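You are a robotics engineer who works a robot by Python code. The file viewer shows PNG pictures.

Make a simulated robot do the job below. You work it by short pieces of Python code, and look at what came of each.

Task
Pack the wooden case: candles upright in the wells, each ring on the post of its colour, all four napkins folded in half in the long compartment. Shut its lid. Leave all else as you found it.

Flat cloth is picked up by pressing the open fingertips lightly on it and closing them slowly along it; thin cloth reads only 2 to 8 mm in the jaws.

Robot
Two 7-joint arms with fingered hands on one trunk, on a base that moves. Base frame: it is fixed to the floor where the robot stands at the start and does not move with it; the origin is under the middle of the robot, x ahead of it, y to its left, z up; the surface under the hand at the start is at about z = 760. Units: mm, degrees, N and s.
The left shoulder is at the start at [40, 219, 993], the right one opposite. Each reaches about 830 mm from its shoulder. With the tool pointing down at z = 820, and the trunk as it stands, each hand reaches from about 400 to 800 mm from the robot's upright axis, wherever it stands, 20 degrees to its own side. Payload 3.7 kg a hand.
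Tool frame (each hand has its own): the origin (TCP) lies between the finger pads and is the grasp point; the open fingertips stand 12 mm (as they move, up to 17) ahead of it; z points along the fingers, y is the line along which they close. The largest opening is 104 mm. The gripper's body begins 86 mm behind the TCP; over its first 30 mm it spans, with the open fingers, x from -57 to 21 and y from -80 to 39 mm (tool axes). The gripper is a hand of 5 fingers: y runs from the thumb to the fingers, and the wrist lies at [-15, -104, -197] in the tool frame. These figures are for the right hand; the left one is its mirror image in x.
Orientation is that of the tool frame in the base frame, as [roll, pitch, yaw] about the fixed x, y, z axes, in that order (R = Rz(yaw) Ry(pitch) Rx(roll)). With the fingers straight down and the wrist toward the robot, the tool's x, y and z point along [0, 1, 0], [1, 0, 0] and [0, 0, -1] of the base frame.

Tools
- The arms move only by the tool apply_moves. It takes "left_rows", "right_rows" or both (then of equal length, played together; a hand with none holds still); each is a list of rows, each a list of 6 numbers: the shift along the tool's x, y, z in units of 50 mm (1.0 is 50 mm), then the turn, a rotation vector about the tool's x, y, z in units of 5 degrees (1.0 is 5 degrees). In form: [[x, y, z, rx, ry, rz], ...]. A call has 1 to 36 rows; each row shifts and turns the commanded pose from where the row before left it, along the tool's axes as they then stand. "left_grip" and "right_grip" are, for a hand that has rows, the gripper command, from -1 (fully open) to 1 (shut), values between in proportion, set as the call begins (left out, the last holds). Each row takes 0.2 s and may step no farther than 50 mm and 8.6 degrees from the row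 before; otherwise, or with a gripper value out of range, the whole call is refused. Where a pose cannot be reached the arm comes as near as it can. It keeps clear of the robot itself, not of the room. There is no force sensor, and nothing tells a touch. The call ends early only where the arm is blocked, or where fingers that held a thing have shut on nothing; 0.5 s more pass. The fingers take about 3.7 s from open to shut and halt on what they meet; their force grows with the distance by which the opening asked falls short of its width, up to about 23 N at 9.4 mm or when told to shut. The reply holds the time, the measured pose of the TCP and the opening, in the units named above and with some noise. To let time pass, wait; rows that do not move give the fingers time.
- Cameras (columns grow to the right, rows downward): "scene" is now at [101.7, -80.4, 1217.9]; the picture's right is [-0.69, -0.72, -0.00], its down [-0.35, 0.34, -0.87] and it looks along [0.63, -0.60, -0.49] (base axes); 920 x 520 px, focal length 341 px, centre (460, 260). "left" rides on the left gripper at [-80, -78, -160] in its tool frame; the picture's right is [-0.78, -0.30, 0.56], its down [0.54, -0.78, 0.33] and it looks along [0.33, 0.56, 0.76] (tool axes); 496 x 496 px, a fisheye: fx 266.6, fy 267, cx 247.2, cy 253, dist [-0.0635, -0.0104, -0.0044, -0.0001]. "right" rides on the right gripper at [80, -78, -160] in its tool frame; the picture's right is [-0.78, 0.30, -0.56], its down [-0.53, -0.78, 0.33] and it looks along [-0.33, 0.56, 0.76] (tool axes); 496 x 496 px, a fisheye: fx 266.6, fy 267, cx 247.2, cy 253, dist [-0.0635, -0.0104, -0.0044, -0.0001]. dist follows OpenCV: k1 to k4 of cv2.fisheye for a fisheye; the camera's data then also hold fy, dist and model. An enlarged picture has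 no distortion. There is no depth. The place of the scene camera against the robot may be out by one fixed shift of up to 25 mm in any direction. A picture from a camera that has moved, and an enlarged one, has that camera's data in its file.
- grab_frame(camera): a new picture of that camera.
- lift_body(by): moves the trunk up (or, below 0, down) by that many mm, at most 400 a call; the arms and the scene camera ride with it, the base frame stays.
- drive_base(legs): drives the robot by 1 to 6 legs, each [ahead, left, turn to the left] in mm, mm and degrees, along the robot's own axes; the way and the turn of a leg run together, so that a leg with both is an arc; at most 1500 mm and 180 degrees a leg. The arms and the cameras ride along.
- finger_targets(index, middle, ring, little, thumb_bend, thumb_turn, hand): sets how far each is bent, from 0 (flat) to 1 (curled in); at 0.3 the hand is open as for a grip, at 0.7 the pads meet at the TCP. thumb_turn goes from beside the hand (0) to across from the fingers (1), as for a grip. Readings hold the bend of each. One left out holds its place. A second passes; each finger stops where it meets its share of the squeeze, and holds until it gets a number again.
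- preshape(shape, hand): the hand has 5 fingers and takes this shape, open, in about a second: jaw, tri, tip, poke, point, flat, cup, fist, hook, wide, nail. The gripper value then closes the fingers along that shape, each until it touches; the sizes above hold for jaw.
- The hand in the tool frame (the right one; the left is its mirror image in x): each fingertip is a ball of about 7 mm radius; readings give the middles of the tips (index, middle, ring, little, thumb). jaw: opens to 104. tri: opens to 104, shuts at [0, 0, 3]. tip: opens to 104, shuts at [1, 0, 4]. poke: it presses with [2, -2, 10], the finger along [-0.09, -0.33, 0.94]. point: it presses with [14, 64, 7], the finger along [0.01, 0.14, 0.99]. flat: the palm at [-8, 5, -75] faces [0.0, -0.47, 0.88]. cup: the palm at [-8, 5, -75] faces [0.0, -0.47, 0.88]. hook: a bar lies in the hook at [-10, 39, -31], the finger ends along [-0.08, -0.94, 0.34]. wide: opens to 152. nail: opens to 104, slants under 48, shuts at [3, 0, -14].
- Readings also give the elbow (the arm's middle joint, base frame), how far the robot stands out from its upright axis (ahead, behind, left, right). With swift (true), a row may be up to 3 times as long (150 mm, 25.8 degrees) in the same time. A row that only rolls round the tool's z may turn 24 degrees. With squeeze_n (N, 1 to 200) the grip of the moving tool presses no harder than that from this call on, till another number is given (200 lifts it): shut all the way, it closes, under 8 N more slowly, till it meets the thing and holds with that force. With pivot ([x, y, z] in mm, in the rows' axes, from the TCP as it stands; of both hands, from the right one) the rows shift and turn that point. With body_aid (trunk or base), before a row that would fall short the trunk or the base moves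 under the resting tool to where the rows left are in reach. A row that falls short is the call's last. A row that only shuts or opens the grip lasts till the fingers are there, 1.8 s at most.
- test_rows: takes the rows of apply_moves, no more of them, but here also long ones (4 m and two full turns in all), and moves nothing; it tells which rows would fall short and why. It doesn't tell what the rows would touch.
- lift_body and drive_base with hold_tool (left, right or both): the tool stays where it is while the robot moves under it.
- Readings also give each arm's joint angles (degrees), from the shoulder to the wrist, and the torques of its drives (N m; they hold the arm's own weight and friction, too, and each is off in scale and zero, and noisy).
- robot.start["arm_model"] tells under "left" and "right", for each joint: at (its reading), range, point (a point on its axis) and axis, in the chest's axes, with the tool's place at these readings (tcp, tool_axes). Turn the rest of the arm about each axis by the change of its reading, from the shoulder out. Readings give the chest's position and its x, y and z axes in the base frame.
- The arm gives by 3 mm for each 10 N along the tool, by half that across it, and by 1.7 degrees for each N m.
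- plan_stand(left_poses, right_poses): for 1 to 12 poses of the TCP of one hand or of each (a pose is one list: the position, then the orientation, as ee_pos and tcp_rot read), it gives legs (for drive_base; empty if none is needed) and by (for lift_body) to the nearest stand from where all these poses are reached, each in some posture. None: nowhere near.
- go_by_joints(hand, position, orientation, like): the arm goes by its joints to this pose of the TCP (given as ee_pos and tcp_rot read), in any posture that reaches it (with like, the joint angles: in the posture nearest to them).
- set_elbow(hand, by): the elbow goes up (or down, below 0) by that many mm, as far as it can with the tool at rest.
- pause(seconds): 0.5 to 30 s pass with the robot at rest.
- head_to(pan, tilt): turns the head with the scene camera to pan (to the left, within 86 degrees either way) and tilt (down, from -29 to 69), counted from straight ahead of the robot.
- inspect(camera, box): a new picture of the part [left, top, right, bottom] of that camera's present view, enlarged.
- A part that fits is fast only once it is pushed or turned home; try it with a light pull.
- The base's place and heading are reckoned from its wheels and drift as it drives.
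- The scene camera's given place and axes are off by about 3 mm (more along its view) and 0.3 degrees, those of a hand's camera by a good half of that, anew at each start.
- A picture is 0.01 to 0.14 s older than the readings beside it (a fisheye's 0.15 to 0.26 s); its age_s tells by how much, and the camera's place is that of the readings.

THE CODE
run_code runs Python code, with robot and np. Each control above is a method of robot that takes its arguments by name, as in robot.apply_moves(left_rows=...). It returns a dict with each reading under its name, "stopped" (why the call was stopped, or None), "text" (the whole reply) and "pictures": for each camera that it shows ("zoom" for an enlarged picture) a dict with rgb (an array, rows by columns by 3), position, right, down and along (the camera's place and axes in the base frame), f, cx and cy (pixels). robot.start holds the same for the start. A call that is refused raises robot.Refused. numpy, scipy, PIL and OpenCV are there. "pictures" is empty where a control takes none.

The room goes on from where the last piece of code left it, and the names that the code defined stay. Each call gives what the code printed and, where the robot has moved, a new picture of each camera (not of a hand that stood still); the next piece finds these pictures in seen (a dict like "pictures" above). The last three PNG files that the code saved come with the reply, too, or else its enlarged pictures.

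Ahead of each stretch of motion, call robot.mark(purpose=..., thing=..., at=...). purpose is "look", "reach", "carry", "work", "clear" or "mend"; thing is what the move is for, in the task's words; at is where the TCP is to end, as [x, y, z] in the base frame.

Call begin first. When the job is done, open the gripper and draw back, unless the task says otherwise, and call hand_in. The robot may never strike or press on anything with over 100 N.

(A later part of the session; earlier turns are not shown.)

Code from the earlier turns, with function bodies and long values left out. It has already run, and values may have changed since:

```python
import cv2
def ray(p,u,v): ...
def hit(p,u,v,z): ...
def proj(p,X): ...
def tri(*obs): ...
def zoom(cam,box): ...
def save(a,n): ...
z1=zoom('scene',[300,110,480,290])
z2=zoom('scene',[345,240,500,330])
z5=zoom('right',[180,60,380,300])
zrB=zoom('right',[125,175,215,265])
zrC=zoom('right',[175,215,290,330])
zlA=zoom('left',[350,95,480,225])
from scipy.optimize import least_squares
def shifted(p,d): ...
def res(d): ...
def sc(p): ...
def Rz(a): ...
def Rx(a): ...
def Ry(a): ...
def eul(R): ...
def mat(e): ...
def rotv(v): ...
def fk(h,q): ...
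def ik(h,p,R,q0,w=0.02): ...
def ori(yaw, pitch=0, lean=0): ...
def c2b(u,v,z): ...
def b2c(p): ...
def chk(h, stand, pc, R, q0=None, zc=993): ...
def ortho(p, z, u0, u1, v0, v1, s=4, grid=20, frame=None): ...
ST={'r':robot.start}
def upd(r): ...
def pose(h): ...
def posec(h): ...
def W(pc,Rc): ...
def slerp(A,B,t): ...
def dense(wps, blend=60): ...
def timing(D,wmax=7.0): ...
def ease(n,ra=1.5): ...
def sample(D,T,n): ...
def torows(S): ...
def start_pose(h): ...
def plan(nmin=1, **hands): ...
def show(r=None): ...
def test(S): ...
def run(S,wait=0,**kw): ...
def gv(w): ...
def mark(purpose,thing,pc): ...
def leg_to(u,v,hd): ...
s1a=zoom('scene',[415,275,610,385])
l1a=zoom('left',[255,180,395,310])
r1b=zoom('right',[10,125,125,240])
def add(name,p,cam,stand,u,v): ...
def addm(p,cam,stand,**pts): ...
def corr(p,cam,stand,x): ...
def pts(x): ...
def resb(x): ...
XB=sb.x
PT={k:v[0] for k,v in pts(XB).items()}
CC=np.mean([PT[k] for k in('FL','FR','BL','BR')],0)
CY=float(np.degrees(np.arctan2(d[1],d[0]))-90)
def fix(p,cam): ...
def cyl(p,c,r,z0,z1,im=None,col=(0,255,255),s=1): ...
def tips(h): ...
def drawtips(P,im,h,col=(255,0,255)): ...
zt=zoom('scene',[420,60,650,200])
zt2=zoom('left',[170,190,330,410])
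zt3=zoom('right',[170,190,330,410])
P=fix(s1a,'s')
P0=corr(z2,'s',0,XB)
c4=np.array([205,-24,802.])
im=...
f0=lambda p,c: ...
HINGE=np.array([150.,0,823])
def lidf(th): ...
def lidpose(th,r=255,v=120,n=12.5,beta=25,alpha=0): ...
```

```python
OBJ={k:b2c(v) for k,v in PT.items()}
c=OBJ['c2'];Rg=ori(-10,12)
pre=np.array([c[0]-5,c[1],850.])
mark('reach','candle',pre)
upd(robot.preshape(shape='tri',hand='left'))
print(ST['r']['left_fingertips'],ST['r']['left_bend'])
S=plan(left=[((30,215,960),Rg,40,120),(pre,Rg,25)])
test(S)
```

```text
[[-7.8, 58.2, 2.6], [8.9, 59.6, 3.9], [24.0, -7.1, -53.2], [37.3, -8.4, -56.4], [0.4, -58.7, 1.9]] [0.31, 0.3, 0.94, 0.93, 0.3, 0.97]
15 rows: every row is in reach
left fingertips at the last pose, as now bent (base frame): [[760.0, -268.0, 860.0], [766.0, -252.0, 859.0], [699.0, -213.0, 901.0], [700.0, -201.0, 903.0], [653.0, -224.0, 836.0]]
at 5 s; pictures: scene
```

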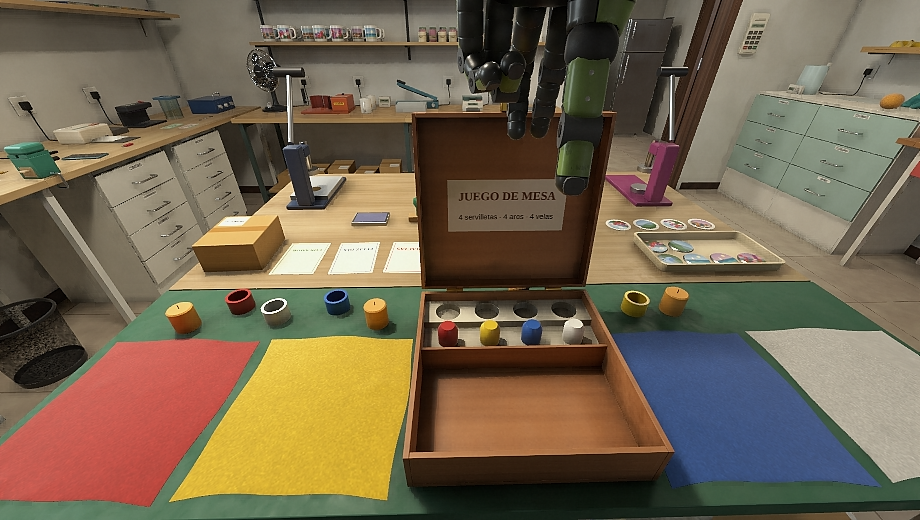

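```python
r=run(S,left_grip=gv(66));show();print(r['left_fingertips'])
la=zoom('left',[170,190,330,350]);sa=zoom('scene',[280,200,520,340])
```

```text
left err [0.  1.1 0.3] ang 0.3
left [130.7 236.1 850.3] z [0.21, -0.04, -0.98] w 66.0 q [111.0, 40.0, -113.0, 100.0, -121.0, 50.0, -112.0] el [-184.  507. 1076.]
right [-102.7 -371.2 1168.9] z [0.01, -0.0, -1.0] w 103.8 q [158.0, 65.0, -105.0, 74.0, 98.0, -106.0, 8.0] el [-384. -399. 1131.]
t 9.2 base [-473.1  101.6] -1.3 chest z 992.2
[[-8.6, 39.6, 3.0], [8.5, 39.8, 4.2], [25.0, -6.6, -54.9], [36.5, -8.1, -61.9], [-0.2, -41.3, 3.9]]
at 9 s; pictures: scene, left, 044_zoom.png, 045_zoom.png
```

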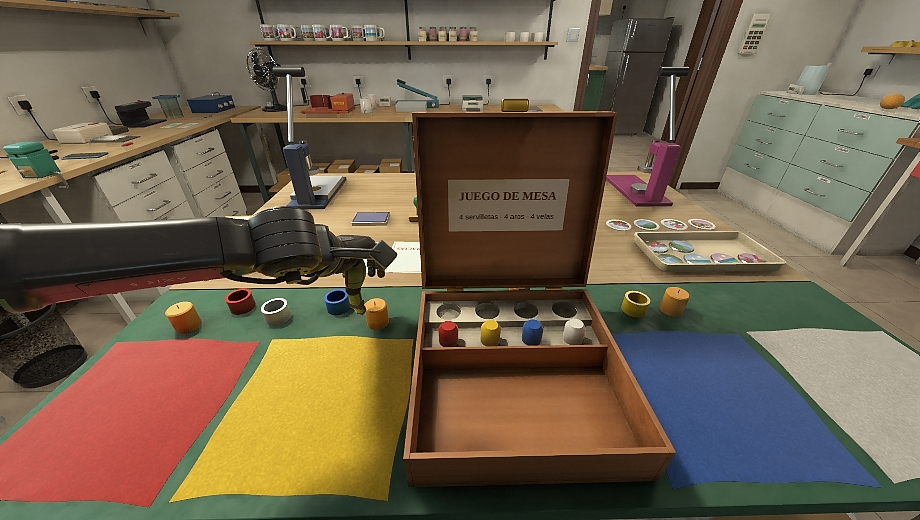

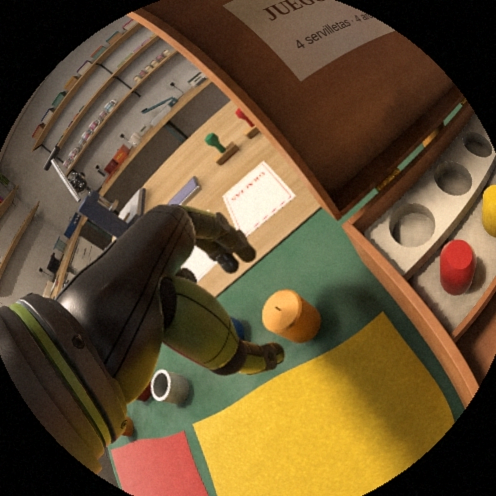

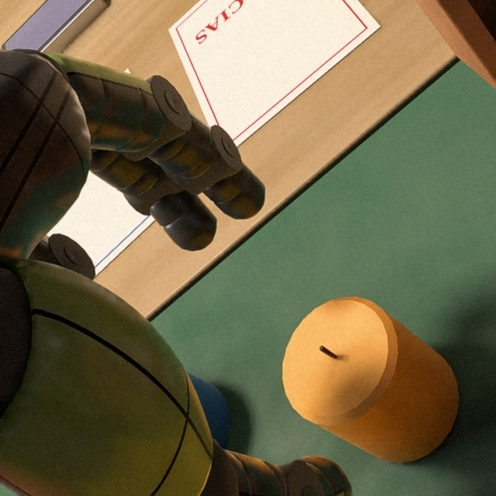

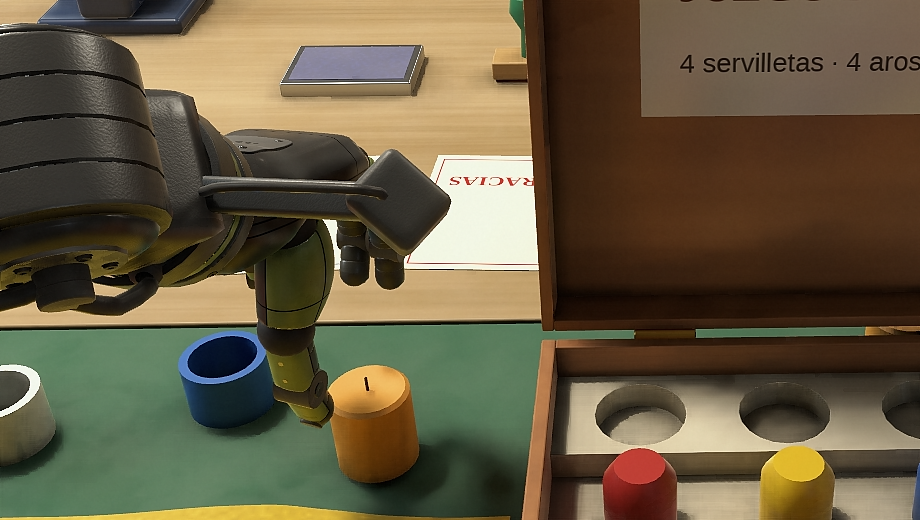

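```python
lb=zoom('left',[370,170,496,310])
print('fix',*[f(tri((fix(la,'l'),335,357),(fix(sa,'s'),368,390))) for f in(lambda t:b2c(t[0]),lambda t:t[1])])
print('raw',*[f(tri((la,335,357),(fix(sa,'s'),368,390))) for f in(lambda t:b2c(t[0]),lambda t:t[1])])
print('hit802',b2c(hit(fix(la,'l'),335,357,802)),b2c(hit(la,335,357,802)),b2c(hit(fix(sa,'s'),368,390,802)))
def big(p,s):
    q=dict(p);q['rgb']=cv2.resize(p['rgb'],None,fx=s,fy=s,interpolation=cv2.INTER_CUBIC);q['f']=p['f']*s;q['cx']=(p['cx']+.5)*s-.5;q['cy']=(p['cy']+.5)*s-.5
    if 'fy' in q:q['fy']=p['fy']*s
    return q
def bright(a,g=0.7): return (255*(a/255.)**g).astype(np.uint8)
P=big(la,2);im=bright(P['rgb']);drawtips(P,im,'left');drawtips(fix(P,'l'),im,'left',(0,255,255));cyl(fix(P,'l'),OBJ['c2'],19.5,759,800,im);save(im,'a.png')
P=fix(sa,'s');im=bright(P['rgb']);drawtips(P,im,'left');save(im,'b.png')
WELL=[np.array([112,v,804.]) for v in(102,34,-34,-102)];POST=[np.array([56.5,v,824.]) for v in(102,34,-34,-102)]
def drawcase(P,im):
    for w in WELL: cyl(P,w,21.3,804,804,im)
    for w in POST: cyl(P,w,11,824,824,im)
P=fix(big(lb,2),'l');im=bright(P['rgb']);drawcase(P,im);save(im,'c.png')
```

```text
fix [149.5 239.3 789.9] [0.7, 0.7]
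raw [156.2 240.5 784.1] [0.0, 0.0]
hit802 [141.1 236.2 802. ] [143.4 234.9 802. ] [135.  234.4 802. ]
at 9 s; pictures: a.png, b.png, c.png
```

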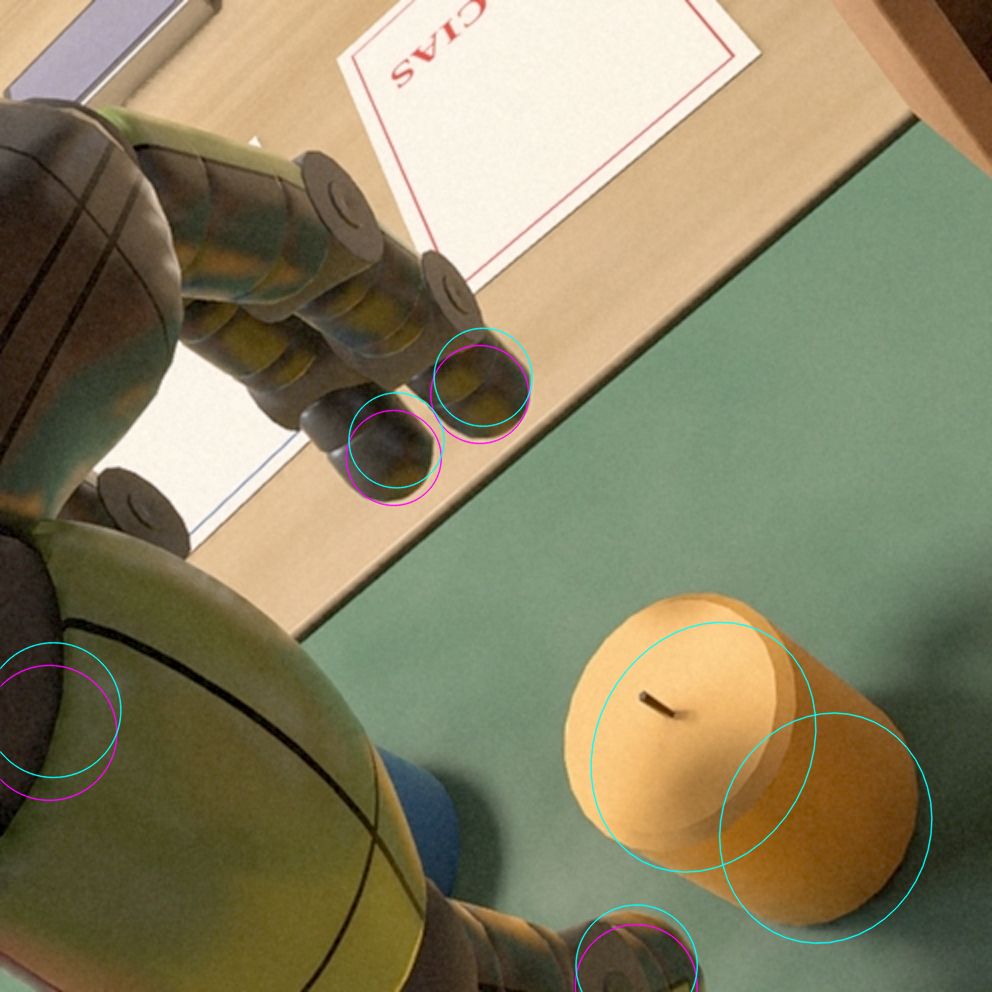

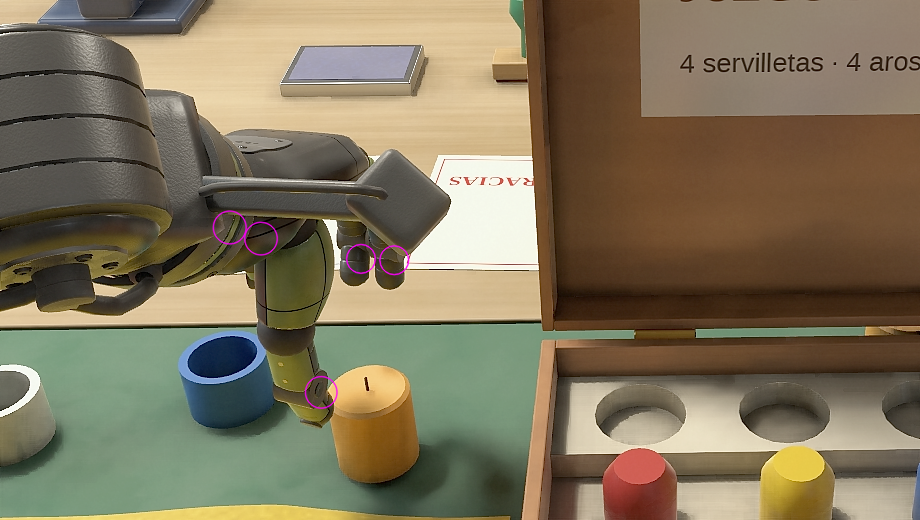

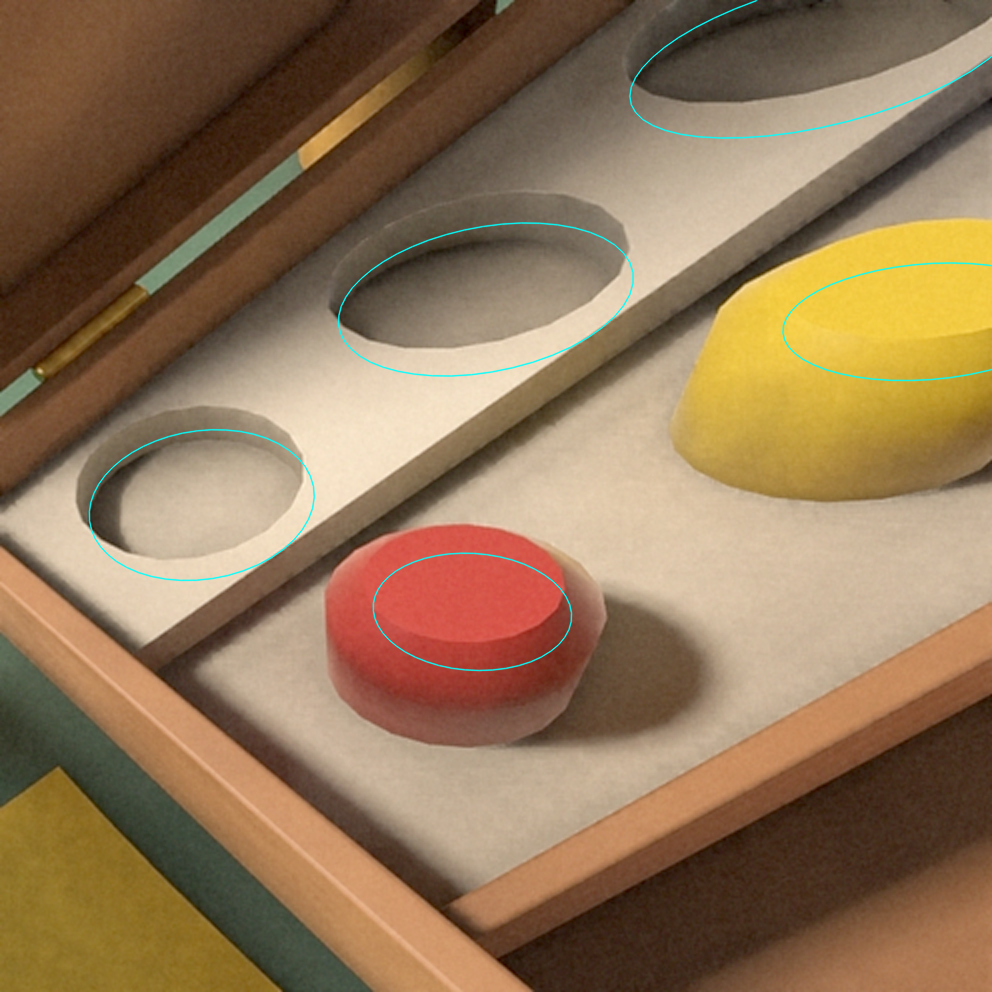

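```python
def circ(c,r,z=None,a0=0,a1=360,n=40):
    t=np.radians(np.linspace(a0,a1,n,endpoint=(a1-a0<360)));z=c[2] if z is None else z
    return np.stack([c[0]+r*np.cos(t),c[1]+r*np.sin(t),np.full(n,z)],1),np.stack([-np.sin(t),np.cos(t),0*t],1)
def seg(a,b,n=20):
    a=np.array(a,float);b=np.array(b,float);t=np.linspace(0,1,n)[:,None];return a+(b-a)*t,np.tile((b-a)/np.linalg.norm(b-a),(n,1))
def pc(p,X): return proj(p,np.atleast_2d(X)@Rz(CY).T+CC)
def pnp(obs,rot=0.0):
    def f(x):
        Q=rotv(np.radians(x[3:]));o=[]
        for p,X,u,v in obs:
            Y=Q@(np.array(X)-obs[0][1])+obs[0][1]+x[:3];O_,D=ray(p,u,v);e=c2b(*Y)-O_;o+=list(e-D*(e@D))
        return np.r_[o,x[3:]/max(rot,1e-3)*.5,x[:3]*.01]
    s=least_squares(f,np.zeros(6));return s.x,np.abs(s.fun[:-6]).max()
lbb=big(lb,2);L=seen['left']
ob=[(la,OBJ['c2'],335,357),(lbb,WELL[0],190,483),(lbb,WELL[1],480,270),(lbb,POST[0],463,583),(L,OBJ['wr'],160,386),(L,OBJ['yBL'],193,421)]
print(pnp(ob),pnp(ob,.5))
def edges(p,curves,x,N,xf):
    im=cv2.GaussianBlur(p['rgb'].astype(np.float32),(0,0),1.0);im=np.sqrt(im+4);out=[]
    for X,T in curves:
        Y=xf(X,x);q=pc(p,Y);q2=pc(p,xf(X+T*.5,x));t=q2-q;t/=np.linalg.norm(t,axis=1)[:,None];nn=np.stack([-t[:,1],t[:,0]],1)
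        s=np.arange(-N-1,N+1.01,.5)
        mx=(q[:,0,None]+nn[:,0,None]*s).astype(np.float32);my=(q[:,1,None]+nn[:,1,None]*s).astype(np.float32)
        pr=cv2.remap(im,mx,my,cv2.INTER_LINEAR);g=np.linalg.norm(pr[:,4:]-pr[:,:-4],axis=2);sm=s[2:-2]
        gw=g*np.exp(-.5*(sm/(N*.9))**2)
        for i in range(len(X)):
            if not(N+2<q[i,0]<im.shape[1]-N-2 and N+2<q[i,1]<im.shape[0]-N-2): continue
            j=gw[i].argmax()
            if g[i,j]>.25 and 0<j<len(sm)-1:
                den=g[i,j-1]-2*g[i,j]+g[i,j+1];dj=np.clip(.5*(g[i,j-1]-g[i,j+1])/den,-1,1) if den<0 else 0
                out.append((X[i],q[i]+nn[i]*(sm[j]+.5*dj),nn[i]))
    return [np.array(a) for a in zip(*out)]
def fit(views,x0=(0,0,0),sig=(20,20,20),Ns=(8,5,3,2),name=None,s=1,rot=None,ctr=(0,0,800)):
    # views: [(picture,[curves])]; finds the shift (and small turn) of the curves in the case frame
    x0=np.r_[np.array(x0,float),np.zeros(6-len(x0))];x=x0.copy();ctr=np.array(ctr,float)
    sg=np.r_[sig,rot if rot is not None else [1e-4]*3]
    xf=lambda X,x:(X-ctr)@rotv(np.radians(x[3:])).T+ctr+x[:3]
    for N in Ns:
        E=[(p,edges(p,c,x,N,xf)) for p,c in views];E=[e for e in E if e[1]]
        f=lambda x:np.r_[np.concatenate([((pc(p,xf(e[0],x))-e[1])*e[2]).sum(1) for p,e in E]),(x-x0)/sg*2]
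        sol=least_squares(f,x,loss='cauchy',f_scale=max(N/4,.6));x=sol.x
    if name:
        ims=[]
        for p,c in views:
            P=big(p,s);im=bright(P['rgb'])
            for X,T in c:
                for q in pc(P,xf(X,x)):
                    if abs(q).max()<5000: cv2.circle(im,(int(q[0]*8),int(q[1]*8)),9,(0,255,255),-1,cv2.LINE_AA,3)
            ims.append(im)
        H=max(i.shape[0] for i in ims);save(np.hstack([np.pad(i,((0,H-i.shape[0]),(0,0),(0,0))) for i in ims]),name)
    return x if rot is not None else x[:3],round(float(np.median(np.abs(sol.fun[:-6]))),2)
def silh(p,c,r,z0,z1):
    o=b2c(p['position']);d=np.array(c[:2])-o[:2];L=np.linalg.norm(d);a=np.degrees(np.arctan2(-d[1],-d[0]));b=np.degrees(np.arccos(r/L))
    out=[seg([c[0]+r*np.cos(np.radians(t)),c[1]+r*np.sin(np.radians(t)),z0+3],[c[0]+r*np.cos(np.radians(t)),c[1]+r*np.sin(np.radians(t)),z1-3],8) for t in(a-b,a+b)]
    return out+[circ(c,r,z0,a-b+5,a+b-5,16),circ(c,r,z1,a+b+5,a+360-b-5,16)]
def candle(p,c,r=19.5): return silh(p,c,r,c[2]-43,c[2]-1.5)
x0=pnp(ob)[0][:3]
print(fit([(la,candle(la,OBJ['c2'])),(lb,[circ(w,21.3) for w in WELL[:2]]+[circ(POST[0],11)])],x0,name='a.png'))
print(fit([(la,candle(la,OBJ['c2']))],x0))
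```

```text
(array([ 2.9, -2.3,  6.8,  0. , -0. , -0. ]), np.float64(3.795349465780447)) (array([ 2.9, -2.3,  7.3,  0.1, -0.2, -0.7]), np.float64(1.7171171363224857))
(array([ 3. , -1.6,  6.8]), 0.71)
(array([ 1.1, -3.1, 10.1]), 0.39)
at 9 s; pictures: a.png
```

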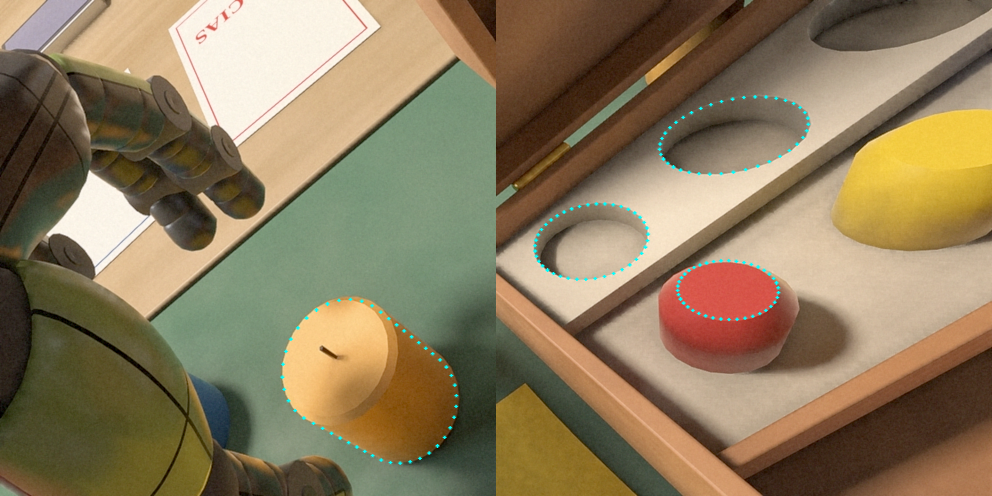

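```python
OFF={'left':np.array([3,-2,7.]),'right':np.zeros(3)}
g=OBJ['c2']+OFF['left']+np.array([-.5,0,-10])
mark('reach','candle',g)
run(plan(left=[(g,Rg,15)]))
r=upd(robot.apply_moves(left_rows=[[0]*6],left_grip=1,squeeze_n=8));show();print(r['left_fingertips'])
la=zoom('left',[190,220,330,380])
```

```text
left err [0.3 0.  0.9] ang 0.2
left [138.3 233.4 800.3] z [0.2, -0.04, -0.98] w 34.7 q [106.0, 39.0, -115.0, 98.0, -129.0, 47.0, -107.0] el [-173.  499. 1053.]
right [-102.6 -371.3 1168.8] z [0.01, -0.0, -1.0] w 103.8 q [158.0, 65.0, -105.0, 74.0, 98.0, -106.0, 8.0] el [-383. -399. 1131.]
t 12.7 base [-473.1  101.6] -1.3 chest z 992.1
[[-9.0, 22.0, 4.1], [8.9, 22.2, 3.6], [24.8, -7.3, -60.3], [35.4, -8.2, -66.2], [-0.3, -27.6, 2.6]]
at 13 s; pictures: scene, left, 050_zoom.png
```

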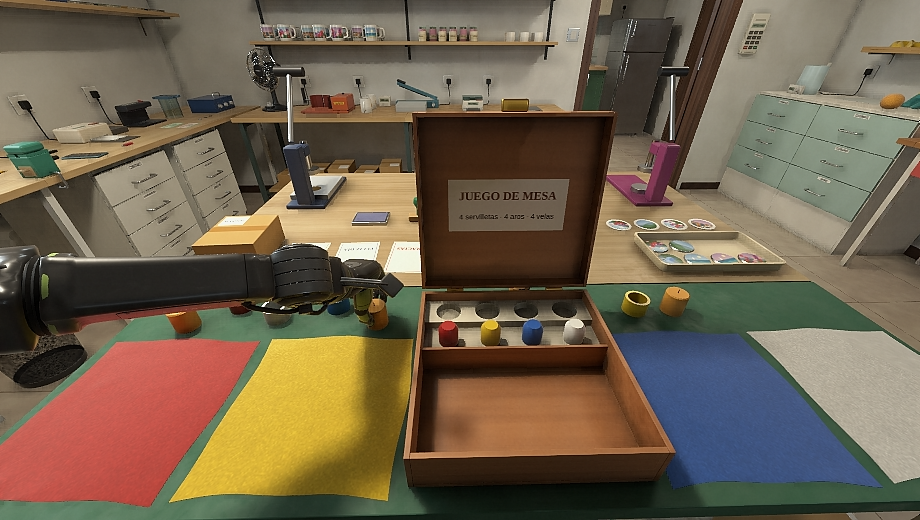

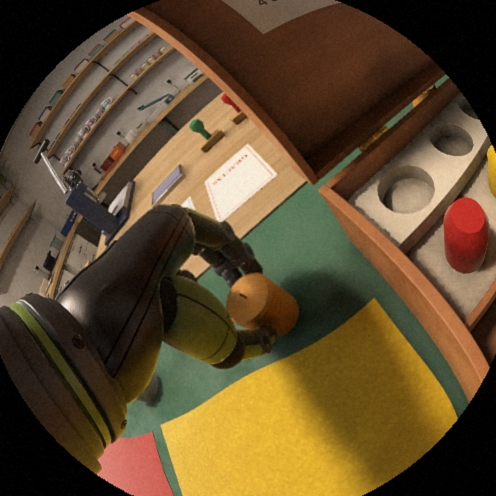

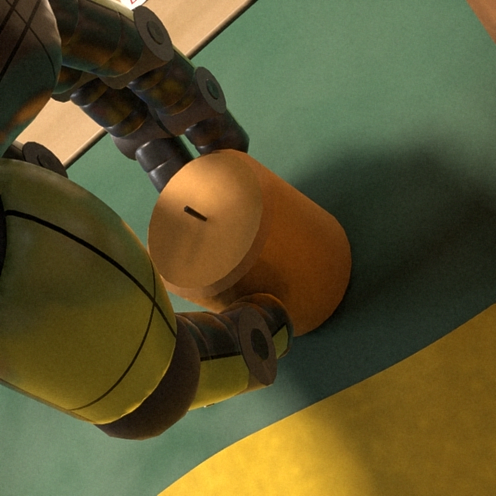

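```python
def toolpt(h,p,u,v,x):
    P,R=pose(h);o,d=ray(p,u,v);o=R.T@(o-P);d=R.T@d;return o+d*(x-o[0])/d[0]
for x in(-18,-22): print(x,'PIP',toolpt('left',la,153,35,x),'DIP',toolpt('left',la,210,88,x),'MCP',toolpt('left',seen['left'],180,207,x))
print('thumb joint',toolpt('left',la,260,347,-9))
c=OBJ['c2']+OFF['left']
def held(p,c,side='l'):
    cur=candle(p,c)
    return cur+[circ(c,17.5,c[2])]
print(fit([(la,held(la,c))],(-2,0,0),sig=(5,5,2),name='a.png',s=2,rot=(5,5,.01),ctr=c-[0,0,13]))
```

```text
-18 PIP [-18.   37.3 -35. ] DIP [-18.   29.7 -13.7] MCP [-18.   31.2 -81.7]
-22 PIP [-22.  30. -43.] DIP [-22.   22.8 -23. ] MCP [-22.   24.2 -86.7]
thumb joint [ -9.  -37.4 -18. ]
(array([-3.4, -1.6,  2.7, -0.2, -3.7,  0. ]), 0.35)
at 13 s; pictures: a.png
```

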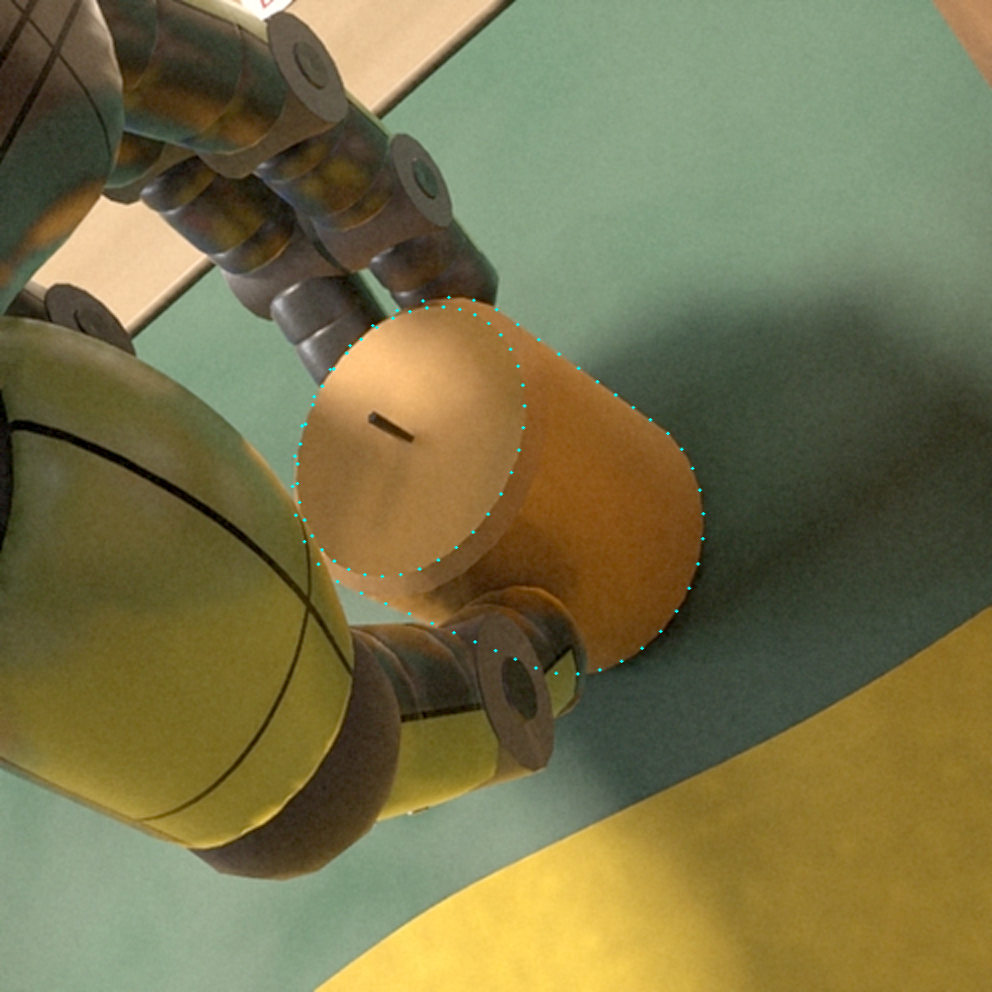

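```python
Rp=ori(-15,8)
t=WELL[1]+OFF['left']+np.array([0,0,33+14])
mark('carry','candle',t)
S=plan(left=[((g[0]-8,g[1],882),Rg,25,45),((100,120,886),Rp,35,50),((t[0]-6,t[1],884),Rp,30,25),(t,Rp,15)])
run(S);show()
la=zoom('left',[190,220,370,400]);lb=zoom('left',[300,170,470,340]);sa=zoom('scene',[415,260,610,370])
```

```text
left err [0.5 1.1 0.6] ang 0.2
left [115.5  33.1 858.6] z [0.13, -0.04, -0.99] w 33.2 q [109.0, 10.0, -108.0, 83.0, -112.0, 57.0, -108.0] el [-128.  347. 1091.]
right [-102.7 -371.2 1169. ] z [0.01, -0.0, -1.0] w 103.8 q [158.0, 65.0, -105.0, 74.0, 98.0, -106.0, 8.0] el [-383. -398. 1131.]
t 15.8 base [-473.1  101.6] -1.3 chest z 991.4
at 16 s; pictures: scene, left, 053_zoom.png, 054_zoom.png, 055_zoom.png
```

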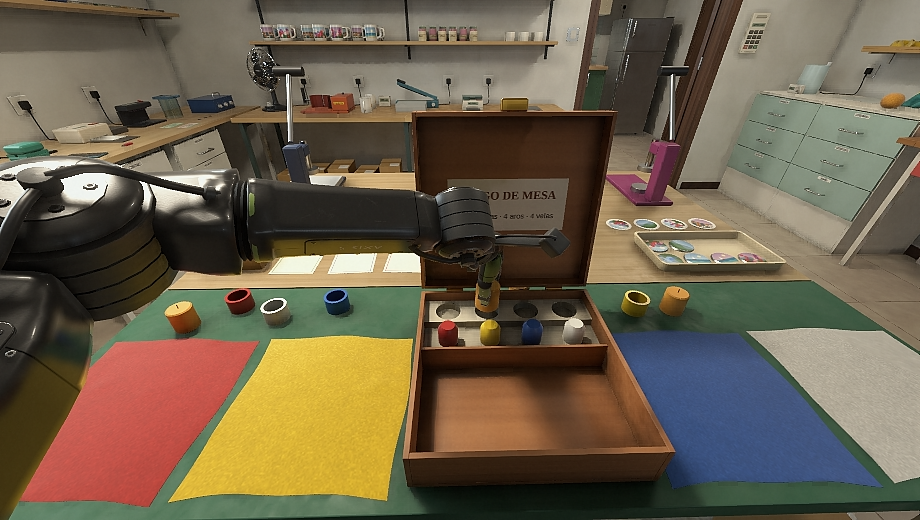

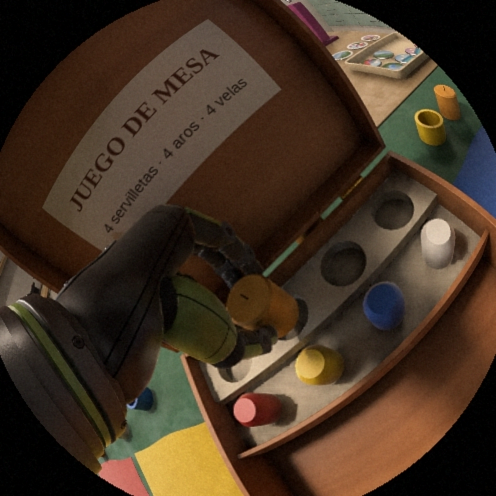

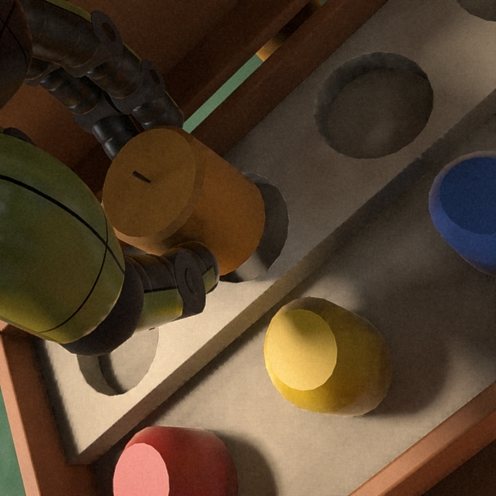

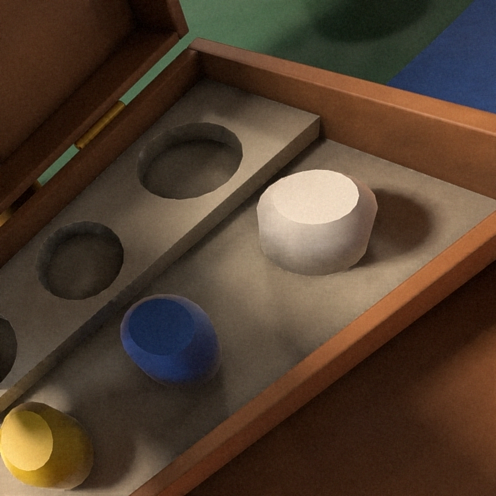

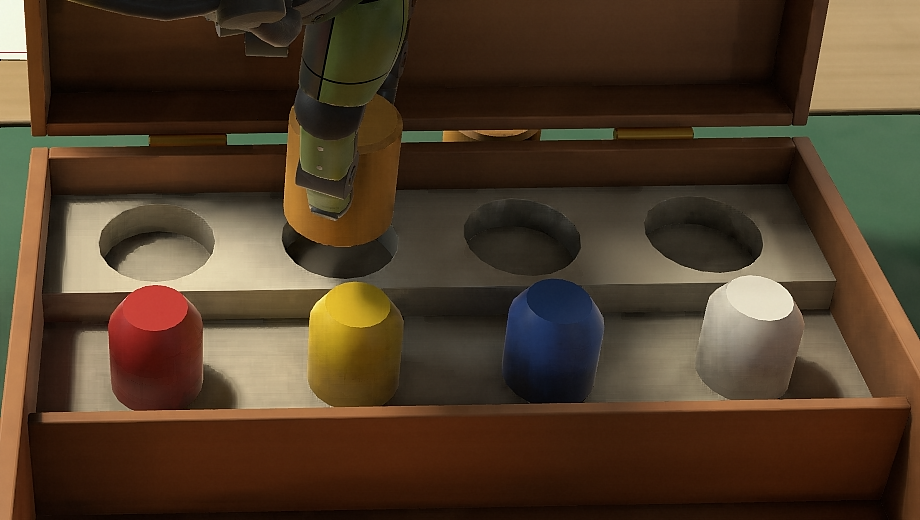

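```python
def wells(i): return [circ(WELL[k],21.3) for k in i]
def posts(i): return [circ(POST[k],11) for k in i]
CT=np.array([85,0,810.])
def incase(p,x,ctr=CT):
    # picture whose camera is moved so that the model fits without the offset x
    x=np.r_[x,np.zeros(6-len(x))];Q=Rz(CY)@rotv(np.radians(x[3:])).T@Rz(-CY);c=c2b(*ctr);q=dict(p)
    q['position']=Q@(np.array(p['position'])-c-Rz(CY)@x[:3])+c
    for k in('right','down','along'): q[k]=Q@np.array(p[k])
    return q
xl,e=fit([(la,wells([2])+posts([0,1])+[circ(WELL[0],21.3,None,120,240,14),circ(WELL[1],21.3,None,200,310,12)]),(lb,wells([2,3])+posts([1,2,3]))],OFF['left'],Ns=(12,8,5,3,2),rot=(.5,.5,.7),ctr=CT,name='a.png');print(xl,e)
P=fix(sa,'s')
xs,e=fit([(P,wells([0,2,3])+posts([0,1,2,3]))],sig=(3,3,3),rot=(.3,.3,.3),ctr=CT);print(xs,e)
A=incase(la,xl);B=incase(P,xs)
c=posec('left')[0]-xl[:3]+np.array([-1,0,11])
x,e=fit([(A,held(A,c)),(B,candle(B,c)[:3])],sig=(5,5,5),rot=(5,5,.01),ctr=c-[0,0,43],name='b.png',Ns=(12,8,5,3,2));print(x,e,'foot',c-[0,0,43]+x[:3],'well',WELL[1])
```

```text
[ 3.2 -2.5  5.  -0.  -0.2 -0.5] 0.3
[-0.8  0.1  0.7  0.1 -0.  -0. ] 0.26
[-1.9 -0.7 -0.4  1.3 -0.1 -0. ] 0.53 foot [109.4  34.9 821.2] well [112.  34. 804.]
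at 16 s; pictures: a.png, b.png
```

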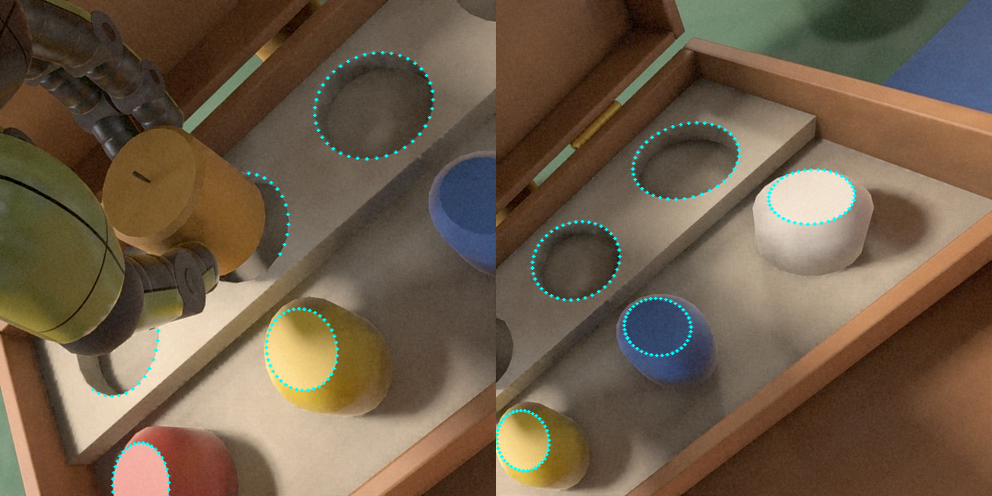

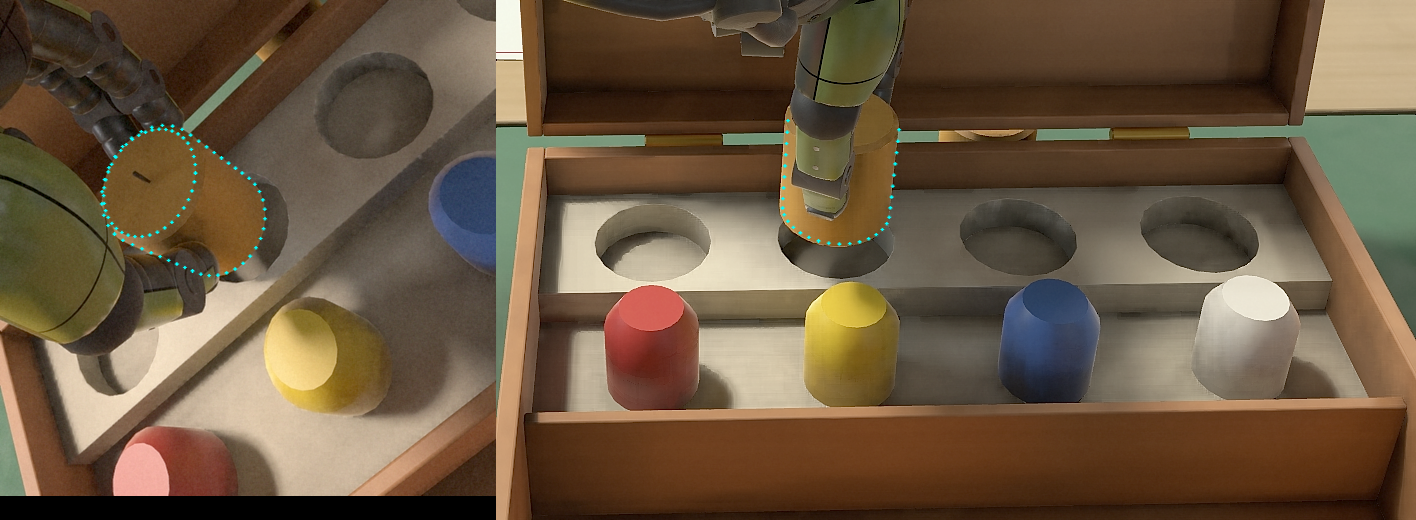

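```python
def cmdc(h):
    p,R=start_pose(h);return b2c(p),Rz(-CY)@R
p,R=cmdc('left');p1=p+[2.4,-.9,-10];p2=p+[2.4,-.9,-23.5]
mark('carry','candle',p2)
run(plan(left=[(p1,R,8,4),(p2,R,6)]));show()
la=zoom('left',[190,220,370,400]);sa=zoom('scene',[440,275,540,335])
```

```text
left err [0.5 1.3 1.5] ang 0.2
left [117.9  32.4 836. ] z [0.14, -0.04, -0.99] w 33.2 q [107.0, 9.0, -110.0, 83.0, -115.0, 55.0, -106.0] el [-124.  346. 1080.]
right [-102.6 -371.2 1168.9] z [0.01, -0.0, -1.0] w 103.8 q [158.0, 65.0, -105.0, 74.0, 99.0, -106.0, 8.0] el [-383. -398. 1131.]
t 17.3 base [-473.1  101.6] -1.3 chest z 991.4
at 17 s; pictures: scene, left, 058_zoom.png, 059_zoom.png
```

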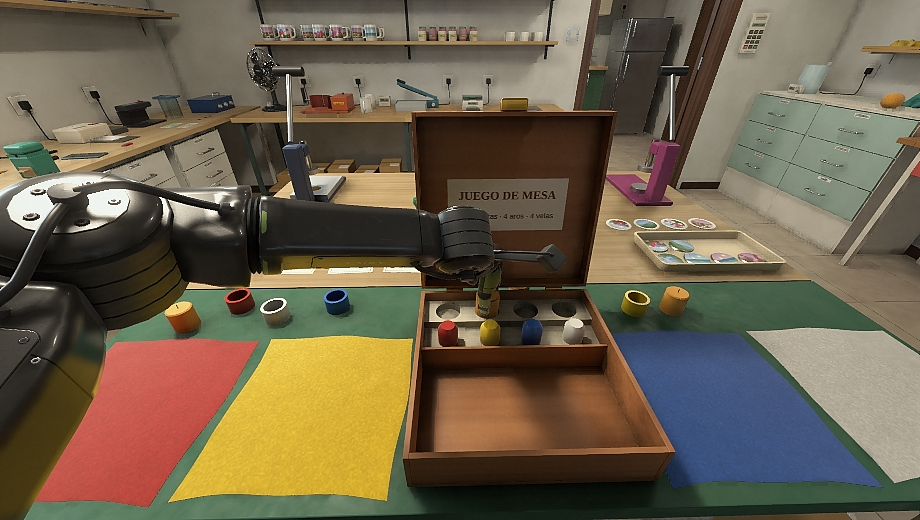

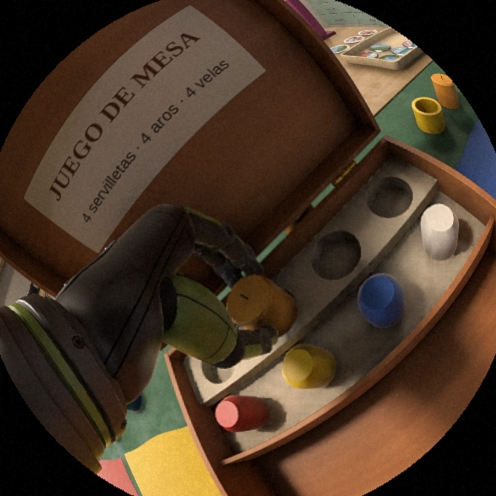

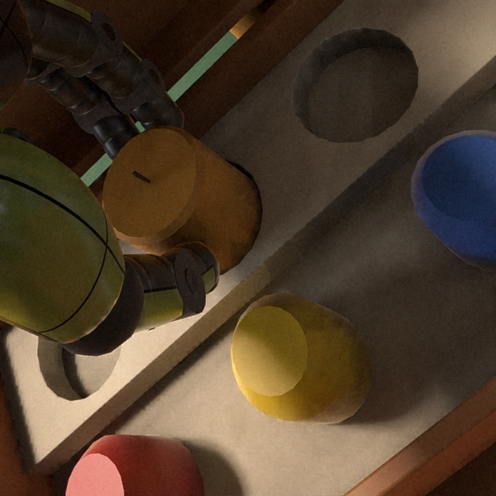

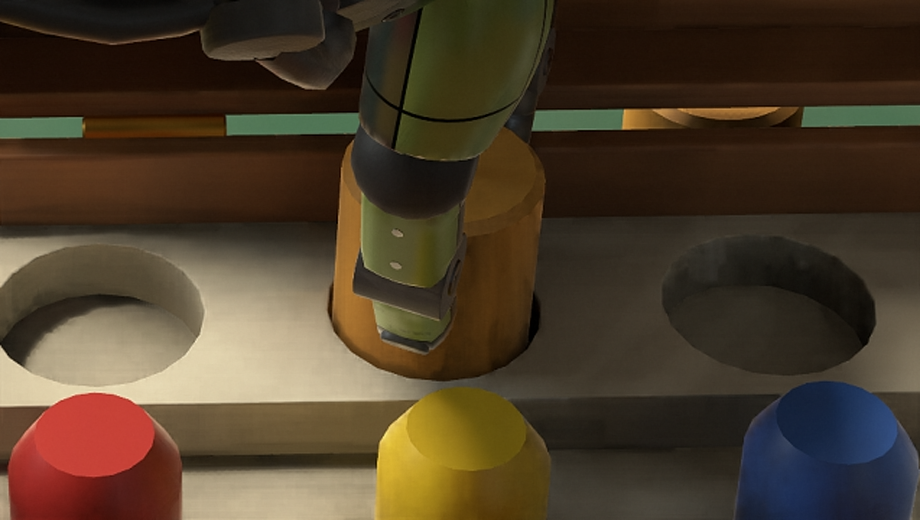

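```python
p,R=cmdc('left')
mark('clear','candle',p+[-8,0,50])
upd(robot.apply_moves(left_rows=[[0]*6],left_grip=gv(45)))
Rg=ori(8,7);c=OBJ['c1']+OFF['left'];pre=c+[-3,0,38]
mark('reach','candle',pre)
S=plan(left=[(p+[-3,0,28],R,15,10),((100,60,888),R,25,30),((100,300,892),ori(0,7),45,80),((pre[0]-10,pre[1]-20,880),Rg,45,40),(pre,Rg,20)])
run(S);show()
sa=zoom('scene',[415,260,610,370]);la=zoom('left',[190,220,370,400])
```

```text
left err [0.7 0.3 0.5] ang 0.4
left [133.5 578.6 847.9] z [0.12, 0.01, -0.99] w 45.0 q [113.0, 67.0, -116.0, 76.0, -96.0, 46.0, -156.0] el [-288.  601. 1041.]
right [-103.  -369.9 1169.5] z [0.01, -0.0, -1.0] w 103.8 q [158.0, 65.0, -105.0, 74.0, 98.0, -106.0, 8.0] el [-384. -399. 1131.]
t 23.3 base [-473.1  101.6] -1.3 chest z 992.4
at 23 s; pictures: scene, left, 063_zoom.png, 064_zoom.png
```

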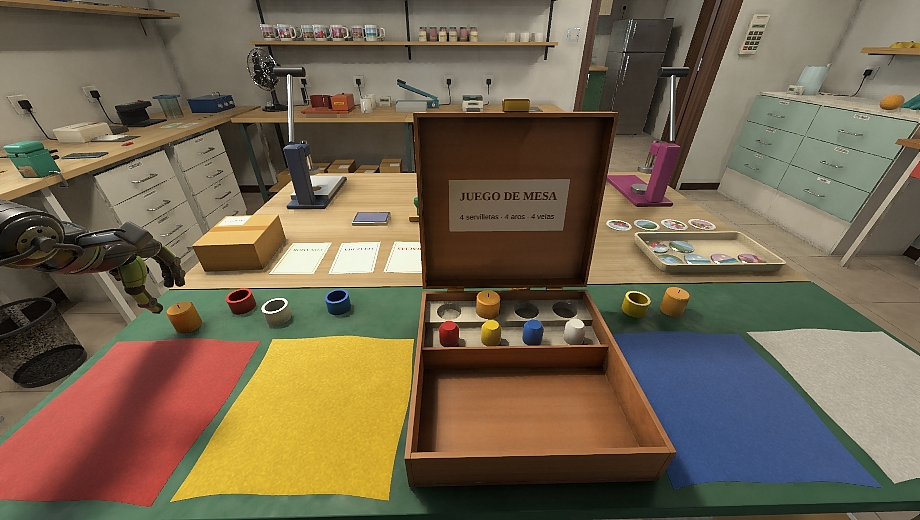

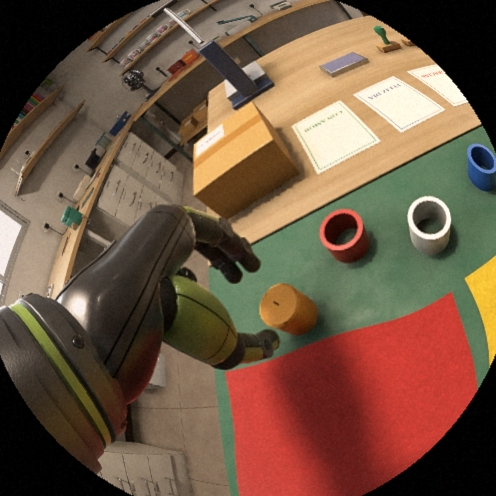

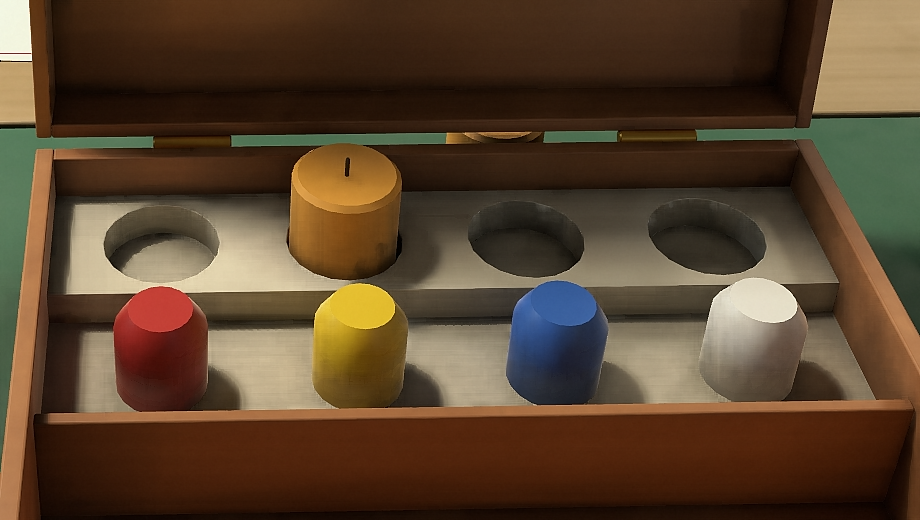

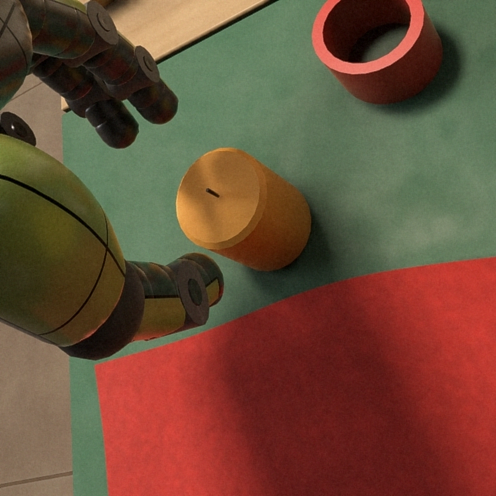

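```python
P=fix(sa,'s');xs,e=fit([(P,wells([0,2,3])+posts([0,1,2,3]))],sig=(3,3,3),rot=(.3,.3,.3),ctr=CT);print(xs,e)
B=incase(P,xs);c=np.array([112,34,833.]);x,e=fit([(B,[circ(c,17.5)]+candle(B,c)[:2])],sig=(.7,3,10));print('seated top',c+x,e)
def ring(p,c): return [circ(c,21.2),circ(c,17.2)]+silh(p,c,21.2,c[2]-29.5,c[2])[:3]
lb=zoom('left',[300,180,470,290])
print(fit([(la,held(la,OBJ['c1']))],OFF['left'],name='a.png',Ns=(12,8,5,3,2)))
print(fit([(la,held(la,OBJ['c1'])),(lb,ring(lb,OBJ['rr'])+ring(lb,OBJ['wr']))],OFF['left'],name='a.png',Ns=(12,8,5,3,2)))
print(fit([(la,held(la,OBJ['c1']))],OFF['left'],sig=(10,10,.3),Ns=(12,8,5,3,2)))
```

```text
[-0.7  0.1  0.6  0.1  0.  -0. ] 0.24
seated top [100.6  36.  845.3] 0.25
(array([ 8.2, -4.7, 10.5]), 0.45)
(array([ 7.9, -4.9,  7.6]), 0.86)
(array([ 8.2, -4.7, 10.5]), 0.46)
at 23 s; pictures: a.png
```

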